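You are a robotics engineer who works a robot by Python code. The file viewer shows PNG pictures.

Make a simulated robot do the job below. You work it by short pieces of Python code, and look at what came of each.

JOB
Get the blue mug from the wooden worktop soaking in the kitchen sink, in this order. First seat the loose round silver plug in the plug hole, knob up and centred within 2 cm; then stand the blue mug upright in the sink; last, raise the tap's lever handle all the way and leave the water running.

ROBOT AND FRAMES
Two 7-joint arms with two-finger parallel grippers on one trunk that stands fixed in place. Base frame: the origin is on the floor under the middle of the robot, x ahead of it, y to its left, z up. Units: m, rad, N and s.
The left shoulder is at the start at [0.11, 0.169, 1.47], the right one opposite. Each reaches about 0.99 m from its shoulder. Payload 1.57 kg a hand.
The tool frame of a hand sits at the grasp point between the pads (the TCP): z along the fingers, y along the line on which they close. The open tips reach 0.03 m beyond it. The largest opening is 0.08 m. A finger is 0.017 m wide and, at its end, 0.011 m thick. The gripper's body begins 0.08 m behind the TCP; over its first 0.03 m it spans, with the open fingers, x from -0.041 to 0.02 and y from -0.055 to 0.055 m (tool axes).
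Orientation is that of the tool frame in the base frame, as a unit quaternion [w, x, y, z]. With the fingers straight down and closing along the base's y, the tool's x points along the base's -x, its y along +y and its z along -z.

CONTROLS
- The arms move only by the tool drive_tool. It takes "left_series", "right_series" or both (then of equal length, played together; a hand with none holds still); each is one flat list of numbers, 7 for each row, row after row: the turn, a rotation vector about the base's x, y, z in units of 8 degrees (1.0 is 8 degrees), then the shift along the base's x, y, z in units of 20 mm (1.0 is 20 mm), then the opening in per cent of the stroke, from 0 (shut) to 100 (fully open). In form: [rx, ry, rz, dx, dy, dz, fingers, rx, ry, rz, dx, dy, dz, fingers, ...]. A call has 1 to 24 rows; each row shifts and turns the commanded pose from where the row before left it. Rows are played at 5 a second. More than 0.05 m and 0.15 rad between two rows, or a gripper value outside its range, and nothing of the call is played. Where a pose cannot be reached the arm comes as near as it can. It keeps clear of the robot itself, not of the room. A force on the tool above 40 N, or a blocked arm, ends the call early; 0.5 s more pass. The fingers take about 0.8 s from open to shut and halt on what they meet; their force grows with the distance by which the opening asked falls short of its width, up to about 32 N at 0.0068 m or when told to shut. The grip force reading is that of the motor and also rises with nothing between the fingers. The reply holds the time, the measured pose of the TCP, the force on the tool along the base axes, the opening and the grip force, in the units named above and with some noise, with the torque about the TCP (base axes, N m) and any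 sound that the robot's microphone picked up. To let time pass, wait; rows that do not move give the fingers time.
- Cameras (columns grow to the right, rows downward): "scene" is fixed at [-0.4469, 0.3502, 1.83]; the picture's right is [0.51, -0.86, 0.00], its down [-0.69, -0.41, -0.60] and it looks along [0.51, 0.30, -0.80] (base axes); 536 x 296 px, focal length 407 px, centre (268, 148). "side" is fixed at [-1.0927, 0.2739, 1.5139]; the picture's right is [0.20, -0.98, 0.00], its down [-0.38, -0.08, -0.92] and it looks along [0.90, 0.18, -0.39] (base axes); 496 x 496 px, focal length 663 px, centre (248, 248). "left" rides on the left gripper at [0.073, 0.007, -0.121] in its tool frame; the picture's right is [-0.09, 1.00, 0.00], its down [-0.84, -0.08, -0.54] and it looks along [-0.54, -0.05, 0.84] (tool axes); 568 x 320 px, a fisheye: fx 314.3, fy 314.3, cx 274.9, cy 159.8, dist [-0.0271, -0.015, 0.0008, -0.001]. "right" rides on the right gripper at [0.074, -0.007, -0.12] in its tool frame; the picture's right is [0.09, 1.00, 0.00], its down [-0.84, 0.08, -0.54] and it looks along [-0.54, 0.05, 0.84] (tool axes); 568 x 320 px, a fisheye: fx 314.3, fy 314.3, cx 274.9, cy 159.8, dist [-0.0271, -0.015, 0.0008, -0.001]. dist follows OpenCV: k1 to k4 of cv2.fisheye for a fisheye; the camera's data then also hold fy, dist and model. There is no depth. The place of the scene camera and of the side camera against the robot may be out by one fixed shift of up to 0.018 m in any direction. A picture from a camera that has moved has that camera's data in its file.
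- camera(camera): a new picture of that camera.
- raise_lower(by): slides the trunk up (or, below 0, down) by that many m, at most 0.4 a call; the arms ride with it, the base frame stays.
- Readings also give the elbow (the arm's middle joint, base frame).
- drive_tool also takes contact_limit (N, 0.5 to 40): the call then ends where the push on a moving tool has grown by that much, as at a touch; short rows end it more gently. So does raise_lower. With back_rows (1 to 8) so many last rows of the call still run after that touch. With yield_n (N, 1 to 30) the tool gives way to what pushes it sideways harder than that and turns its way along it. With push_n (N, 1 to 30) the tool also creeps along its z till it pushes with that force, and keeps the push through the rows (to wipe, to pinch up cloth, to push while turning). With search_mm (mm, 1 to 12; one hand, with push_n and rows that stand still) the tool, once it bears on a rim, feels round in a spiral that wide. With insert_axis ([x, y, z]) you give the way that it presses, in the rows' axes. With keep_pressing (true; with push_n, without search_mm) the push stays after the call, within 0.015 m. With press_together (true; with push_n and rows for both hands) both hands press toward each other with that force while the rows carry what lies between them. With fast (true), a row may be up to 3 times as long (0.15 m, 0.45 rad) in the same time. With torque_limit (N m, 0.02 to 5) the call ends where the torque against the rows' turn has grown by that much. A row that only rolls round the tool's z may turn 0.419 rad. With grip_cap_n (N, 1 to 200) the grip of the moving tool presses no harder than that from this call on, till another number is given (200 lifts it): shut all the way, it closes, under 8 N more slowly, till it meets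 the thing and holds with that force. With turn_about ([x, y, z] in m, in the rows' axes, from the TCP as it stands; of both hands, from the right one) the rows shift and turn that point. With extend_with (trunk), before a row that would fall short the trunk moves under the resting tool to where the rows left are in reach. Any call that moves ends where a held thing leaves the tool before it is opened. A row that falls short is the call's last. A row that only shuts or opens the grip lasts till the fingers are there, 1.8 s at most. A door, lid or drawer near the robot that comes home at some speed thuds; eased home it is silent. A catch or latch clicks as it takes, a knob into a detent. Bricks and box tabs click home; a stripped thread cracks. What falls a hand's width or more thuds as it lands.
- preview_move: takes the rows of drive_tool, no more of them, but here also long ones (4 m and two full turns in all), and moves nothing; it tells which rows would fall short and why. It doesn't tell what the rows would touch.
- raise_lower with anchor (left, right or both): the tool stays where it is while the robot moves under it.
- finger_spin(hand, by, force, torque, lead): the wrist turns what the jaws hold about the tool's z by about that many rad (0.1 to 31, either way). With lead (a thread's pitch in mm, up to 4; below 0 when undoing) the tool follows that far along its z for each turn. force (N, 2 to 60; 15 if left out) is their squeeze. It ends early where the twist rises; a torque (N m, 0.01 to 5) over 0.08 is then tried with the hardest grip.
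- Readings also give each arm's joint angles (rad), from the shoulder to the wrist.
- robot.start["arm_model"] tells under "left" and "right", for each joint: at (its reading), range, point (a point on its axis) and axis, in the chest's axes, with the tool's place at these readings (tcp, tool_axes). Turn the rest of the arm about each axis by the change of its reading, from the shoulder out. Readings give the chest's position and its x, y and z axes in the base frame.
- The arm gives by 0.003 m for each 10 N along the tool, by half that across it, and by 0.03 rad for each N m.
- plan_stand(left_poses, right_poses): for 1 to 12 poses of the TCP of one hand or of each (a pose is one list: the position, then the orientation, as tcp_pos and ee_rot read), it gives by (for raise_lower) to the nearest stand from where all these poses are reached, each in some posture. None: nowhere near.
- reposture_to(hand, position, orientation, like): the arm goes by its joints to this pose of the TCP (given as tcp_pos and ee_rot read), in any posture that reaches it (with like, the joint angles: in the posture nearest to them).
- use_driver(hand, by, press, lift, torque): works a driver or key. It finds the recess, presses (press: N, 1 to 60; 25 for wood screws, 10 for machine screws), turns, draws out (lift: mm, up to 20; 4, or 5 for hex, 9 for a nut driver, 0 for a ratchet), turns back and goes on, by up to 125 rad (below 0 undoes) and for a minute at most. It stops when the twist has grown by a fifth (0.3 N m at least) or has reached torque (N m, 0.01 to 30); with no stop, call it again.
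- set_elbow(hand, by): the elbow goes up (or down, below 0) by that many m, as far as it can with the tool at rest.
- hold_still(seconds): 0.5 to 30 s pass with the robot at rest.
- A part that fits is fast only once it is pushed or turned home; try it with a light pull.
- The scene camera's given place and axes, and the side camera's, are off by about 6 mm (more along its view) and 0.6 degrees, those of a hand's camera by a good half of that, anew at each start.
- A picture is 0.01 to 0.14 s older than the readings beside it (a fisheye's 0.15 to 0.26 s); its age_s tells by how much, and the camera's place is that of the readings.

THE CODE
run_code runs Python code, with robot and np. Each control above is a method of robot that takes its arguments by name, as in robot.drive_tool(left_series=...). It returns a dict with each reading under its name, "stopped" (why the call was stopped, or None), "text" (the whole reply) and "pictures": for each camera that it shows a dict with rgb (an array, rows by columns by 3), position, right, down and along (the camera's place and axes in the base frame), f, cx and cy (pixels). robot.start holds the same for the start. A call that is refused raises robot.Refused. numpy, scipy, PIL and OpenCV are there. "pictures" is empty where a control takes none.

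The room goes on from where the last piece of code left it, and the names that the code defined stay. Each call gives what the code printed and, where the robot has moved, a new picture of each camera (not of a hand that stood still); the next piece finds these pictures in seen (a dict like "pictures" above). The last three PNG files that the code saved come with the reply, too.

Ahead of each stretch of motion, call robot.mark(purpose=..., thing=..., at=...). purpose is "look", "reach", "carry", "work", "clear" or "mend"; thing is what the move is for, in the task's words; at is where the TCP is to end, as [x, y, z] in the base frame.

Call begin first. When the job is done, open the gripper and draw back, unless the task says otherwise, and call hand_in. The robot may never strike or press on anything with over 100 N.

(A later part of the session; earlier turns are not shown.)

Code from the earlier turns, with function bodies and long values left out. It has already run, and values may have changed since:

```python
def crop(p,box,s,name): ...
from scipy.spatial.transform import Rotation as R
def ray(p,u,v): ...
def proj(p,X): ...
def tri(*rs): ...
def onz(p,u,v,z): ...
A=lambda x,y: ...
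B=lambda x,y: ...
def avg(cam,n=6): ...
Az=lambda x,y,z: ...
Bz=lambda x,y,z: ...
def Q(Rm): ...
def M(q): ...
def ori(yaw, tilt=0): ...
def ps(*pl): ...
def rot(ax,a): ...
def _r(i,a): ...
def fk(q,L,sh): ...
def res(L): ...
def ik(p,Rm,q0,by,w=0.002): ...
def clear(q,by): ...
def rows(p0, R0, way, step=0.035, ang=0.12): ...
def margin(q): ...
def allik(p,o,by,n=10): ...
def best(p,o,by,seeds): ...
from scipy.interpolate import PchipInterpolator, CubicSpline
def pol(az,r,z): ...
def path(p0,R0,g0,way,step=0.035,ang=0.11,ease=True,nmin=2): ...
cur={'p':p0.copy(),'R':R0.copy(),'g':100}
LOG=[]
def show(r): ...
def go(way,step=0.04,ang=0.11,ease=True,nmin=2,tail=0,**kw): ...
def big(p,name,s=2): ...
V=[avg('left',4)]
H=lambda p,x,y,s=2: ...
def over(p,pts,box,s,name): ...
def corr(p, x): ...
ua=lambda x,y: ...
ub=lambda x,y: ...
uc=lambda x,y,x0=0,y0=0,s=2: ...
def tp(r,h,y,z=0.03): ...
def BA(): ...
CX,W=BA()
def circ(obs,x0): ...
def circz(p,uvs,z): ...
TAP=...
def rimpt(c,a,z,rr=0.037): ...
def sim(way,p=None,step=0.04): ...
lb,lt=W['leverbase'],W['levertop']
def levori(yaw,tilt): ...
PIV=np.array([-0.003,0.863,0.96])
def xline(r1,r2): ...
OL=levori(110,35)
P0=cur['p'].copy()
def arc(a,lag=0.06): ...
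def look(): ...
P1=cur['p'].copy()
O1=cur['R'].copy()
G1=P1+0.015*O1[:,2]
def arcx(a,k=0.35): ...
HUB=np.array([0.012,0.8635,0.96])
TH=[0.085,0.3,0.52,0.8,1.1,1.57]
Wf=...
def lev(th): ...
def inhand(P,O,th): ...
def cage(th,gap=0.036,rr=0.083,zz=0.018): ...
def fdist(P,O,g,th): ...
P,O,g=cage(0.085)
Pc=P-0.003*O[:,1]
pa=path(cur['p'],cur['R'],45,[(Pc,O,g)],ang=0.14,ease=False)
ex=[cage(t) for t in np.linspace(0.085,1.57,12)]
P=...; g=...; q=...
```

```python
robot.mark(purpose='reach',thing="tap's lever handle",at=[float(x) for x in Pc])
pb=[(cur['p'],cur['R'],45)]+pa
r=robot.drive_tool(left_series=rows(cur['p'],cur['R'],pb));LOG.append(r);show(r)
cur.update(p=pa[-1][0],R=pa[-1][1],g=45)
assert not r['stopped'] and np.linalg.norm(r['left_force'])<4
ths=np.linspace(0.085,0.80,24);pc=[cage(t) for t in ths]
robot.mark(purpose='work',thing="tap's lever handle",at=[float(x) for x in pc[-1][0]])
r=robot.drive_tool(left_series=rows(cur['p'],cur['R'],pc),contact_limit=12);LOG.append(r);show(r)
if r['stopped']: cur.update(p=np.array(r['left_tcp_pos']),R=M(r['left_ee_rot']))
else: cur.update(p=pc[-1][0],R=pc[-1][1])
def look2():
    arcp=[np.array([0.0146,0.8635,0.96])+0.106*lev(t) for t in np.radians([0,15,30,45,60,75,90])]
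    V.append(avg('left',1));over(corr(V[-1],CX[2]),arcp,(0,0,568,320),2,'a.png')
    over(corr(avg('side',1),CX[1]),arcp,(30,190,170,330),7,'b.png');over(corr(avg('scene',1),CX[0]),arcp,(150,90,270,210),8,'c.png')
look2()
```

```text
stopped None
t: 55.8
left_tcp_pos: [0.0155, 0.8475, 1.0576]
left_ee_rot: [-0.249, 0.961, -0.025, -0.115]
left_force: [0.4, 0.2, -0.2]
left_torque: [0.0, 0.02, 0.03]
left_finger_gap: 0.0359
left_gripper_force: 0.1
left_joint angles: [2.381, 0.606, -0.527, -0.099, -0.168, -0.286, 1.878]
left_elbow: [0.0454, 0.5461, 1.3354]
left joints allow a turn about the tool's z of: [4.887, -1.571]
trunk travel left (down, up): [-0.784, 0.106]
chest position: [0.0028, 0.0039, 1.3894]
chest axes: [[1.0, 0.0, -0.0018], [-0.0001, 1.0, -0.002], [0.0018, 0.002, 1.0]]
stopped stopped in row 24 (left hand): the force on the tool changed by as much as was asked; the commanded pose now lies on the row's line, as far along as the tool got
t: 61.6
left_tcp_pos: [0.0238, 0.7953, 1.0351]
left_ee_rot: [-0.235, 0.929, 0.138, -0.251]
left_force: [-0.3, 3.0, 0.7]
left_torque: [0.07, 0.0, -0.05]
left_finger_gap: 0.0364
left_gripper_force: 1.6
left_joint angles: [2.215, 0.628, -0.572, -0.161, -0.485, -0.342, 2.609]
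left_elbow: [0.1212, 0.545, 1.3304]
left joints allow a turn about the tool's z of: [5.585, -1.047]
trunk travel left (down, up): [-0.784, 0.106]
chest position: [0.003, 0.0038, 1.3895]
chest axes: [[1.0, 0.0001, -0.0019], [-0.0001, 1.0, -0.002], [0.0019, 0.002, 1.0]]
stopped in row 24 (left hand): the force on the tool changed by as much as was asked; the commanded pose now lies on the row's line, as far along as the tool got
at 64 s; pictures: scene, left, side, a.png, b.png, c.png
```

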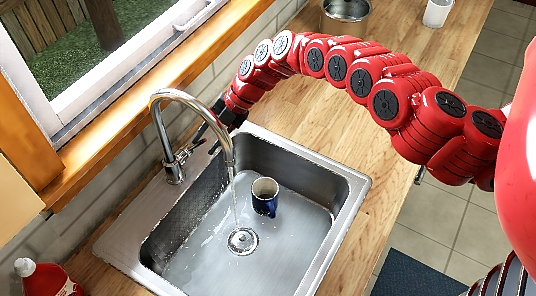

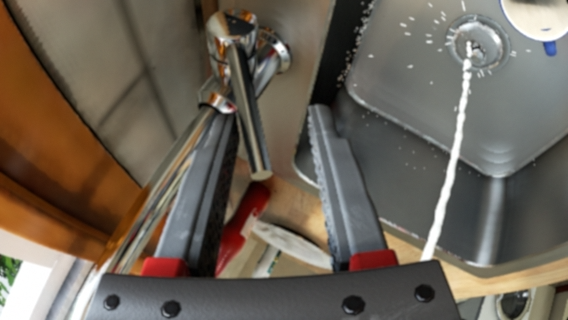

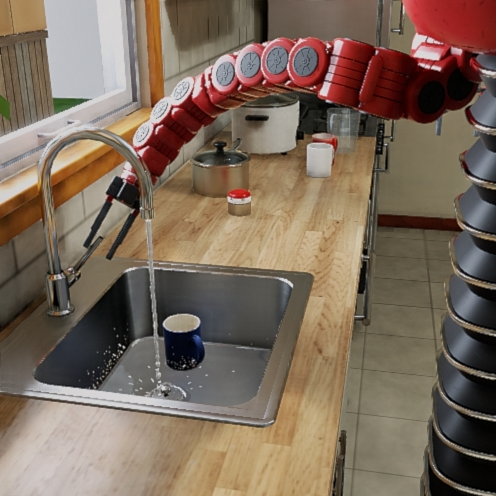

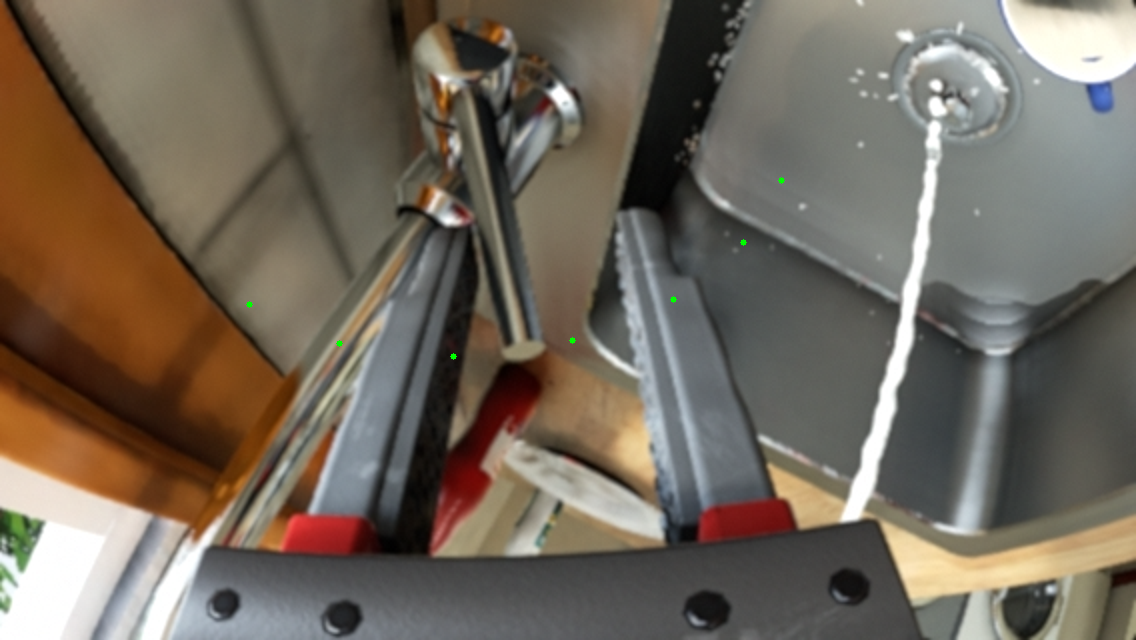

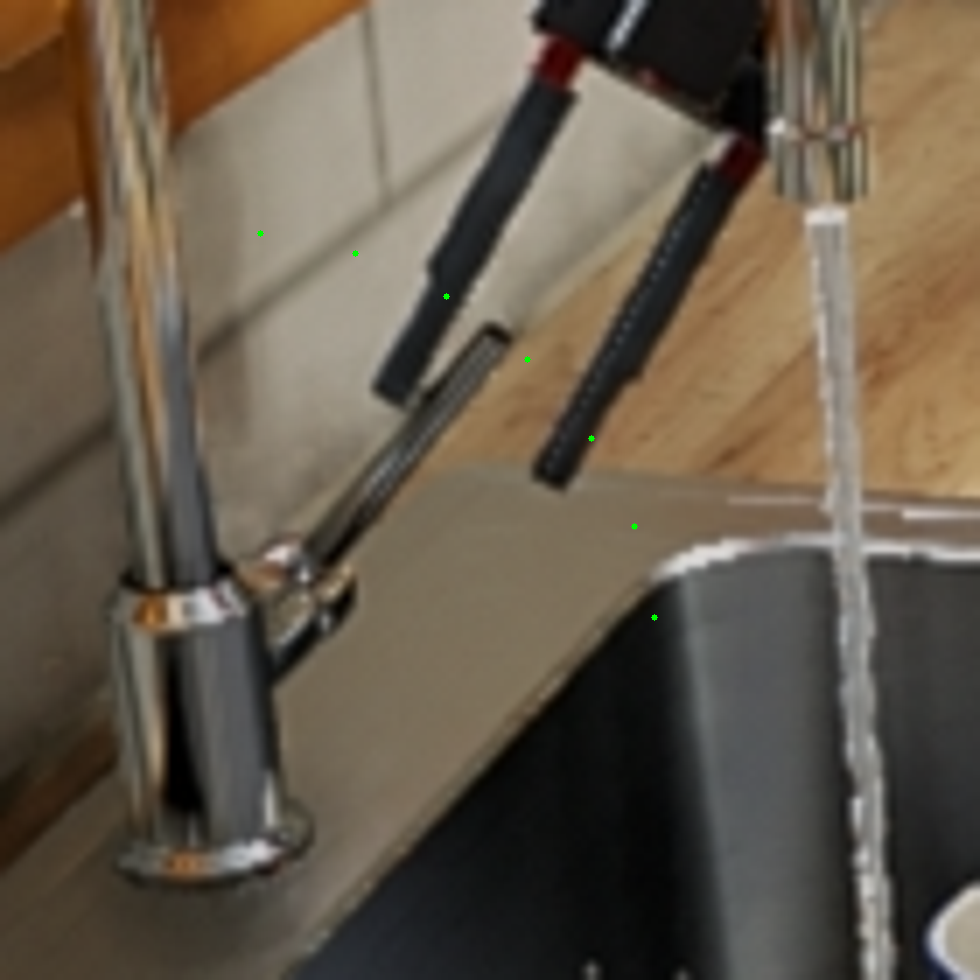

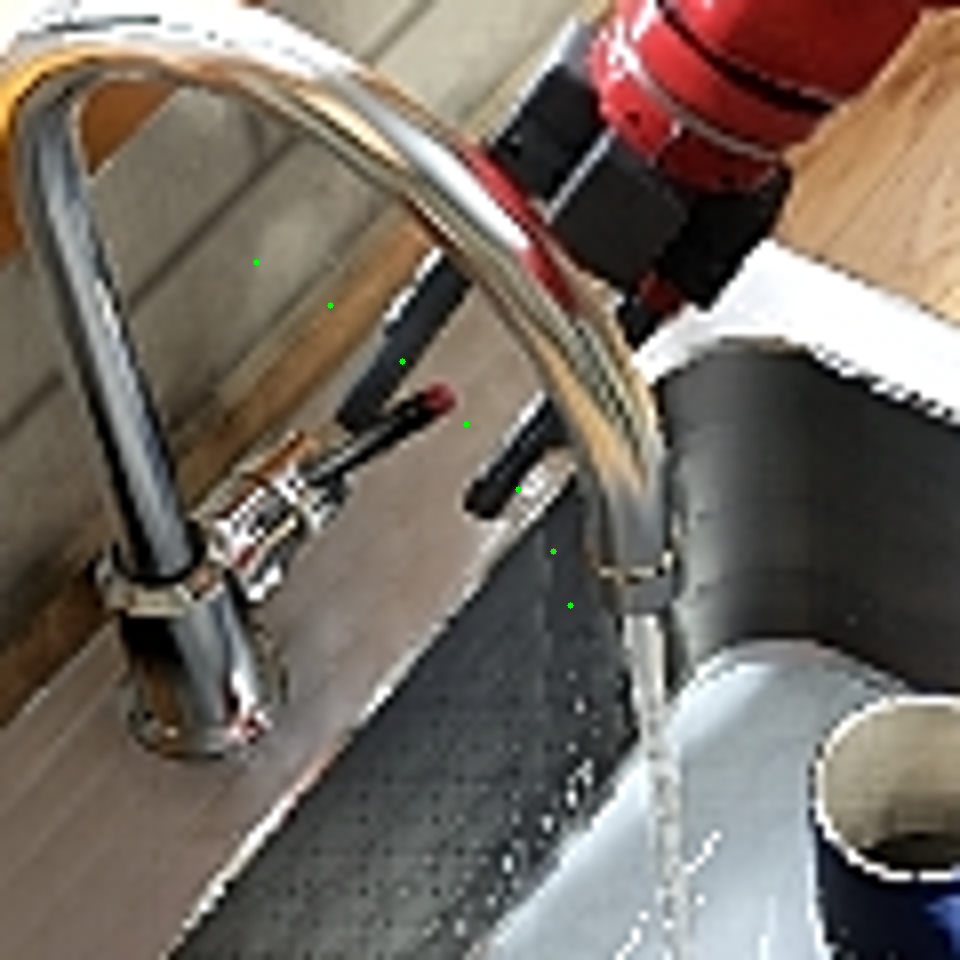

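```python
th=0.68;t=np.array([0,-np.cos(th),-np.sin(th)])
p=cur['p']+0.0035*t
robot.mark(purpose='work',thing="tap's lever handle",at=[float(x) for x in p])
r=robot.drive_tool(left_series=rows(cur['p'],cur['R'],[(cur['p']+0.002*t,cur['R'],45)]+[(p,cur['R'],45)]*4));LOG.append(r);show(r);cur['p']=p
look2()
```

```text
stopped None
t: 65.7
left_tcp_pos: [0.024, 0.7948, 1.0347]
left_ee_rot: [-0.235, 0.929, 0.14, -0.251]
left_force: [1.0, 7.7, 5.3]
left_mean force: [0.51, 7.74, 5.45]
left_torque: [0.3, 0.08, -0.1]
left_finger_gap: 0.0373
left_gripper_force: 4.7
left_joint angles: [2.217, 0.63, -0.576, -0.162, -0.482, -0.342, 2.618]
left_elbow: [0.1212, 0.545, 1.3304]
left joints allow a turn about the tool's z of: [5.585, -1.047]
trunk travel left (down, up): [-0.784, 0.106]
chest position: [0.0035, 0.0046, 1.3877]
chest axes: [[1.0, 0.0, -0.0021], [0.0, 1.0, -0.0024], [0.0021, 0.0024, 1.0]]
at 68 s; pictures: scene, side, a.png, b.png, c.png
```

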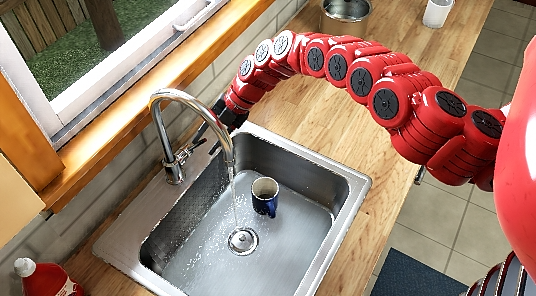

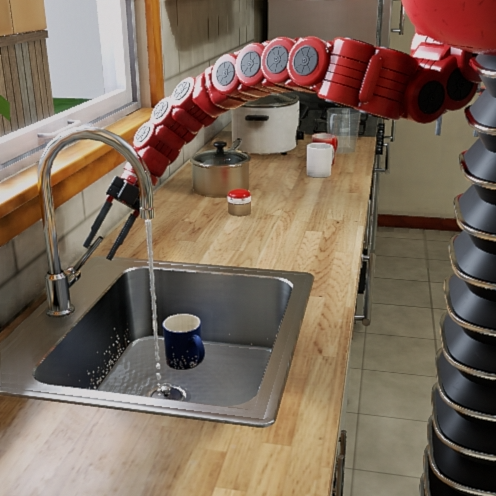

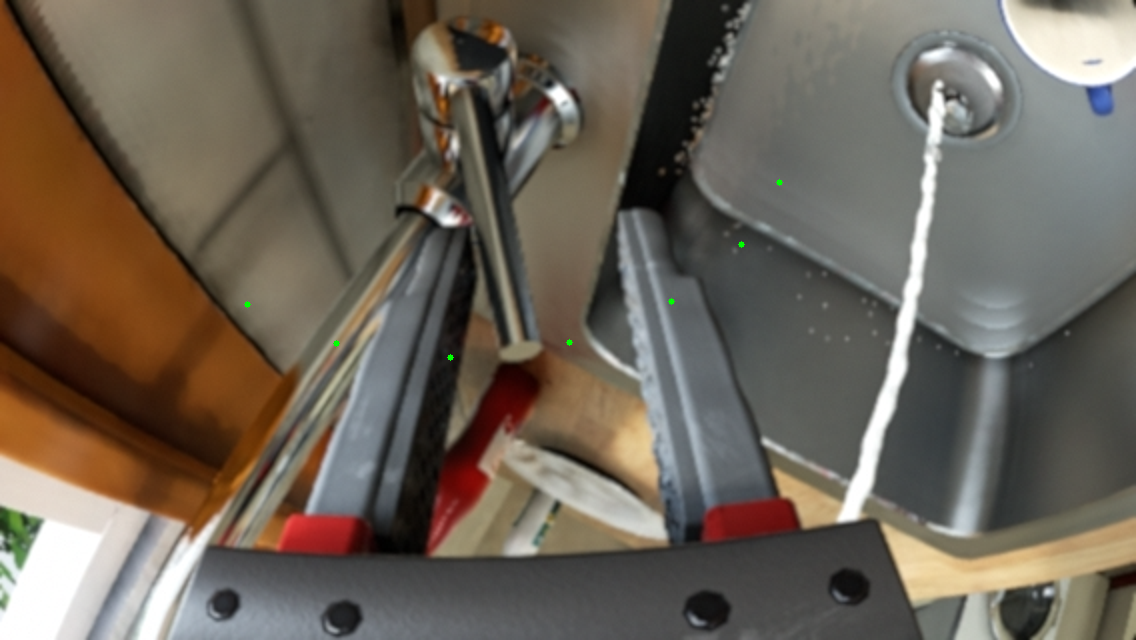

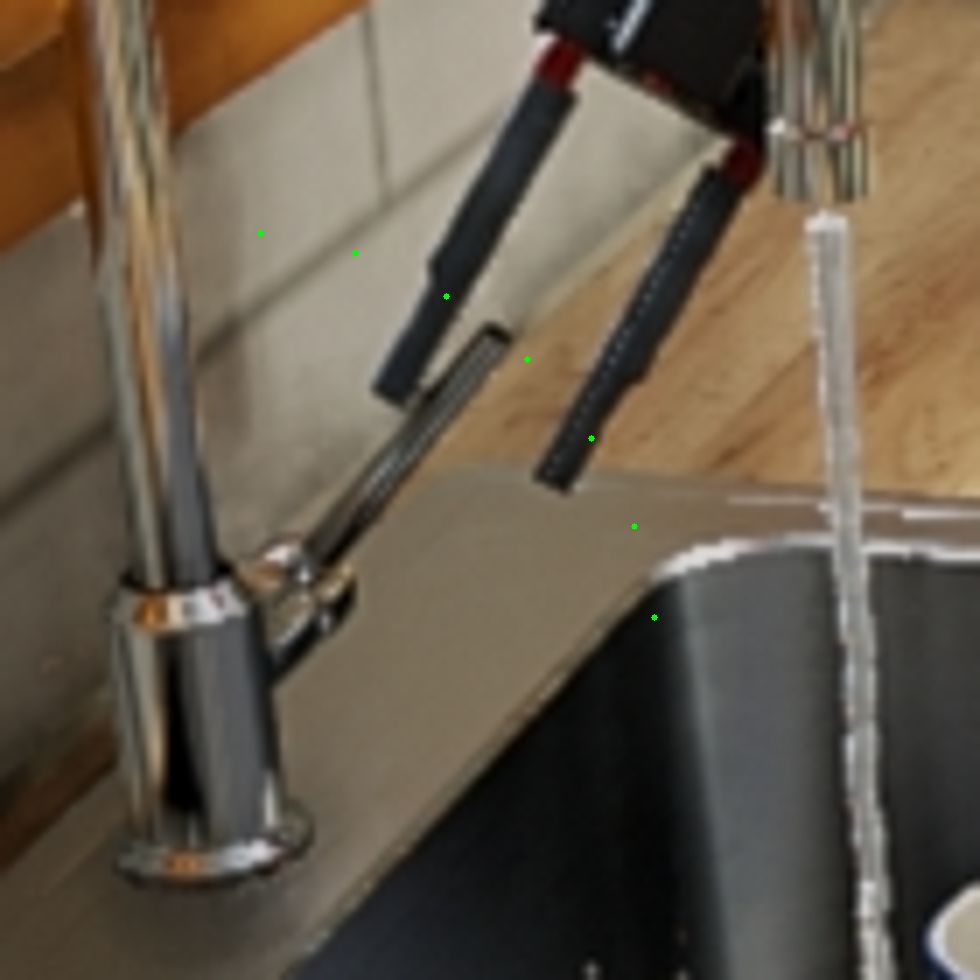

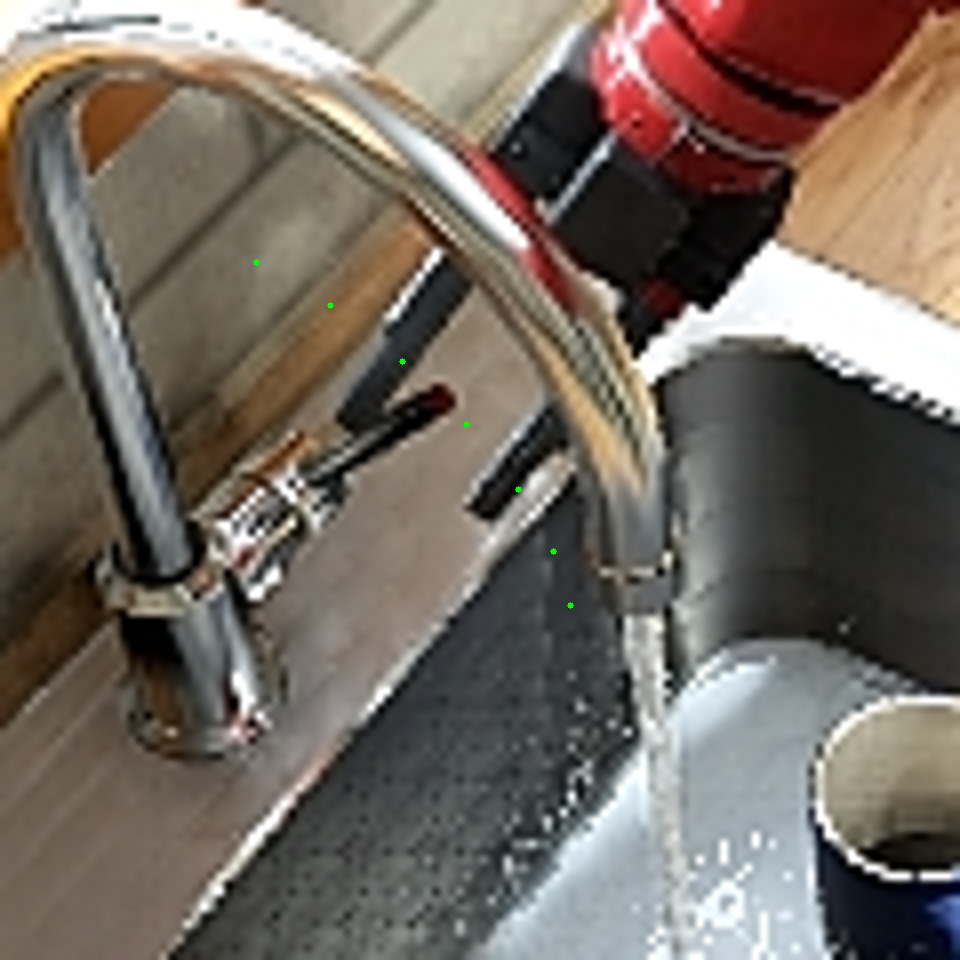

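```python
Oc=cur['R'];Oe=ori(150,0);Om=R.from_rotvec(0.45*R.from_matrix(Oe@Oc.T).as_rotvec()).as_matrix()@Oc
robot.mark(purpose='clear',thing="tap's lever handle",at=[0.27,0.72,1.12])
r=go([(cur['p']-0.010*t+[0.022,0,0.008],Oc,55),([0.13,0.775,1.085],Om,90),([0.27,0.72,1.12],Oe,100)],step=0.03,ang=0.12)
look2();crop(avg('scene',1),(130,80,380,296),4,'a.png')
```

```text
aim [0.27 0.72 1.12]
stopped None
t: 72.4
left_tcp_pos: [0.2699, 0.7194, 1.1207]
left_ee_rot: [0.008, 0.966, -0.26, -0.004]
left_force: [-0.2, -0.7, 0.0]
left_torque: [0.02, -0.04, -0.02]
left_finger_gap: 0.0795
left_gripper_force: 0.0
left_joint angles: [1.979, 0.585, -0.457, 0.033, 0.147, -0.611, 1.581]
left_elbow: [0.1674, 0.5542, 1.3725]
left joints allow a turn about the tool's z of: [4.538, -1.396]
trunk travel left (down, up): [-0.784, 0.106]
chest position: [0.0029, 0.0033, 1.3911]
chest axes: [[1.0, -0.0001, -0.0023], [0.0001, 1.0, -0.002], [0.0023, 0.002, 1.0]]
at 75 s; pictures: scene, left, side, b.png, c.png, a.png
```

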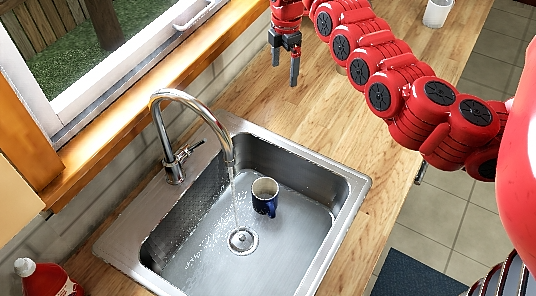

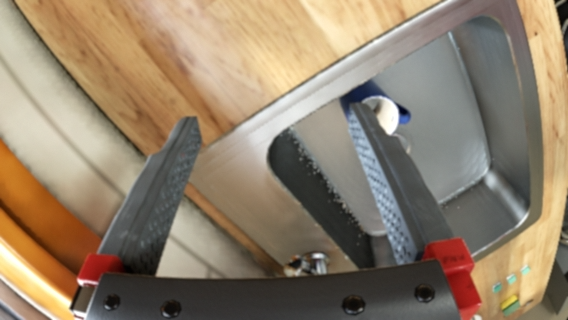

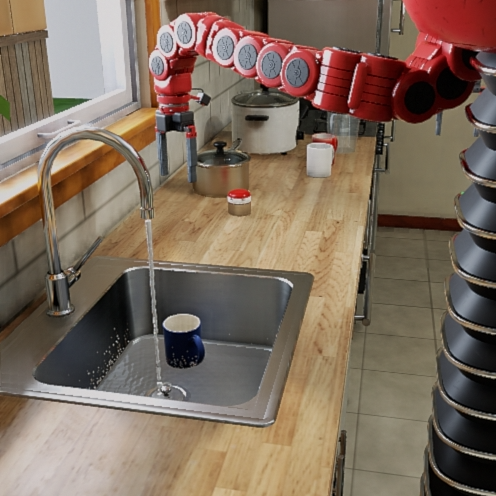

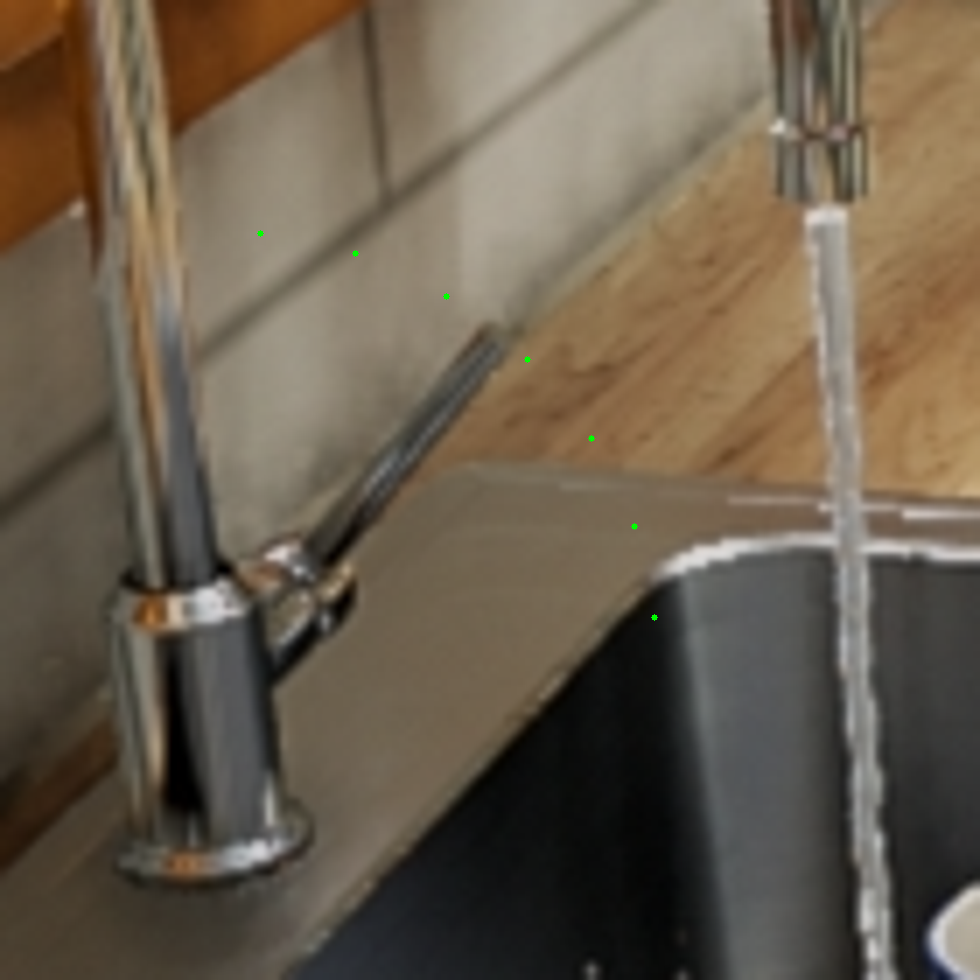

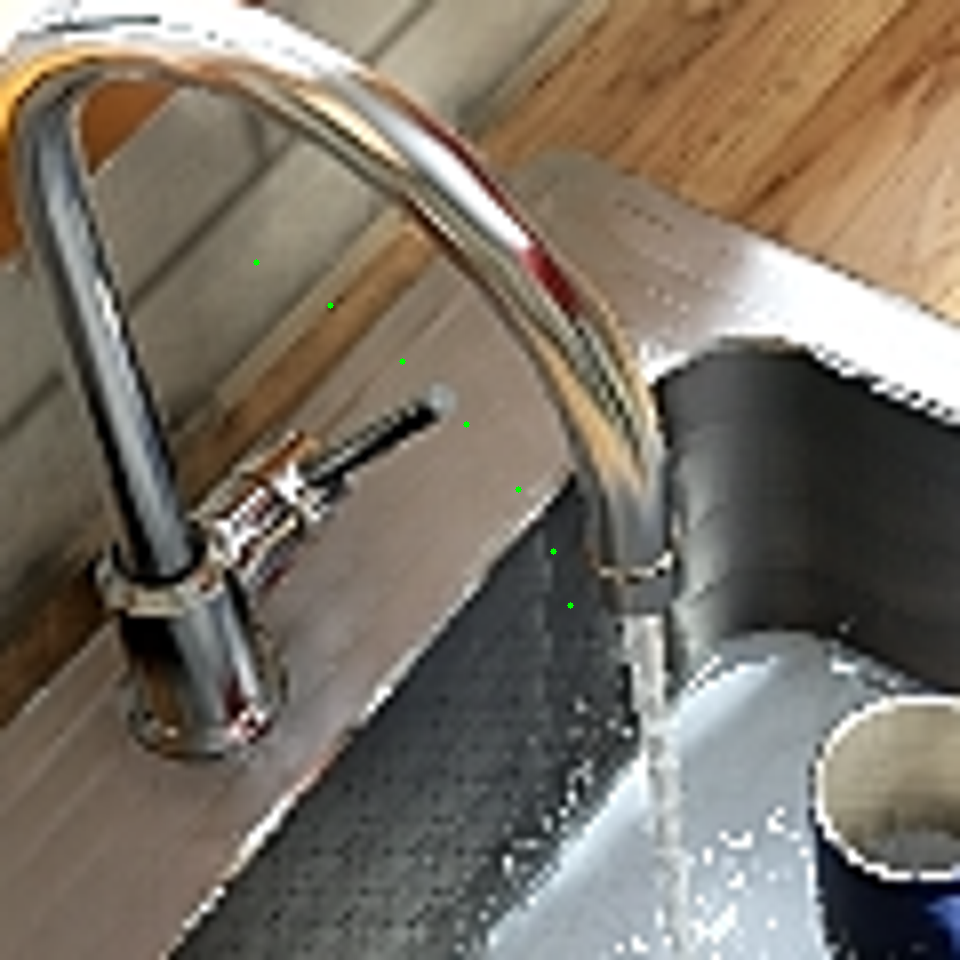

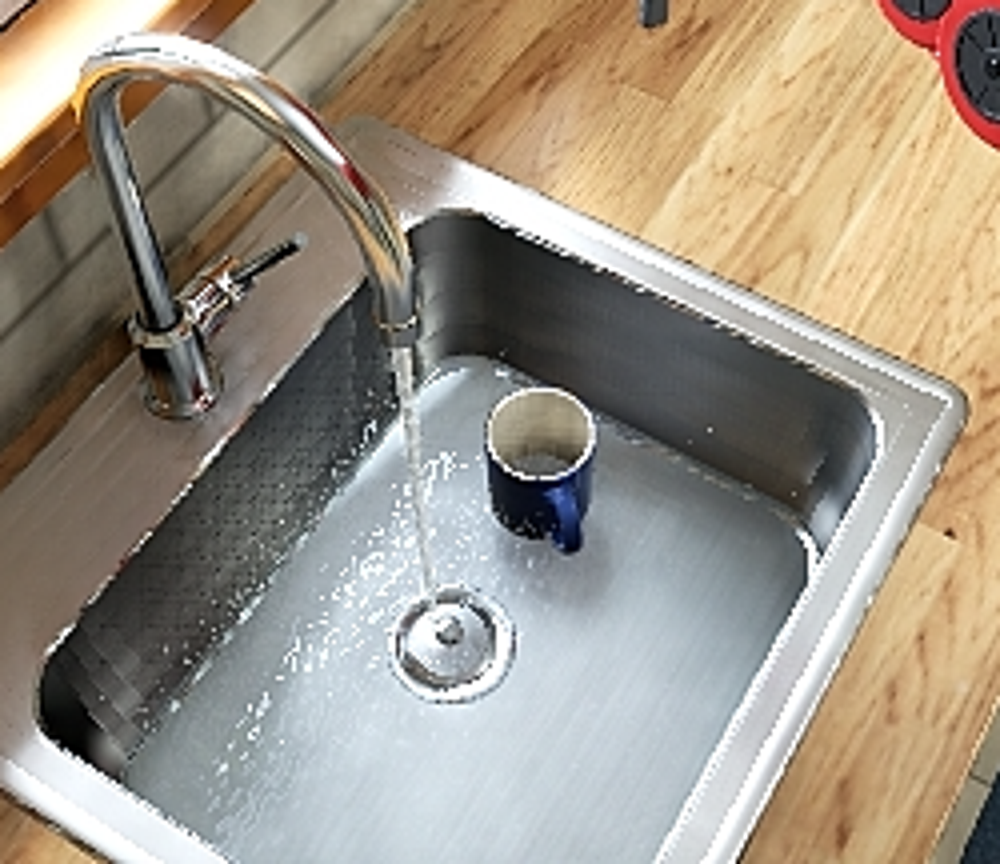

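Request:
hand_in()

```text
Handed in.
```

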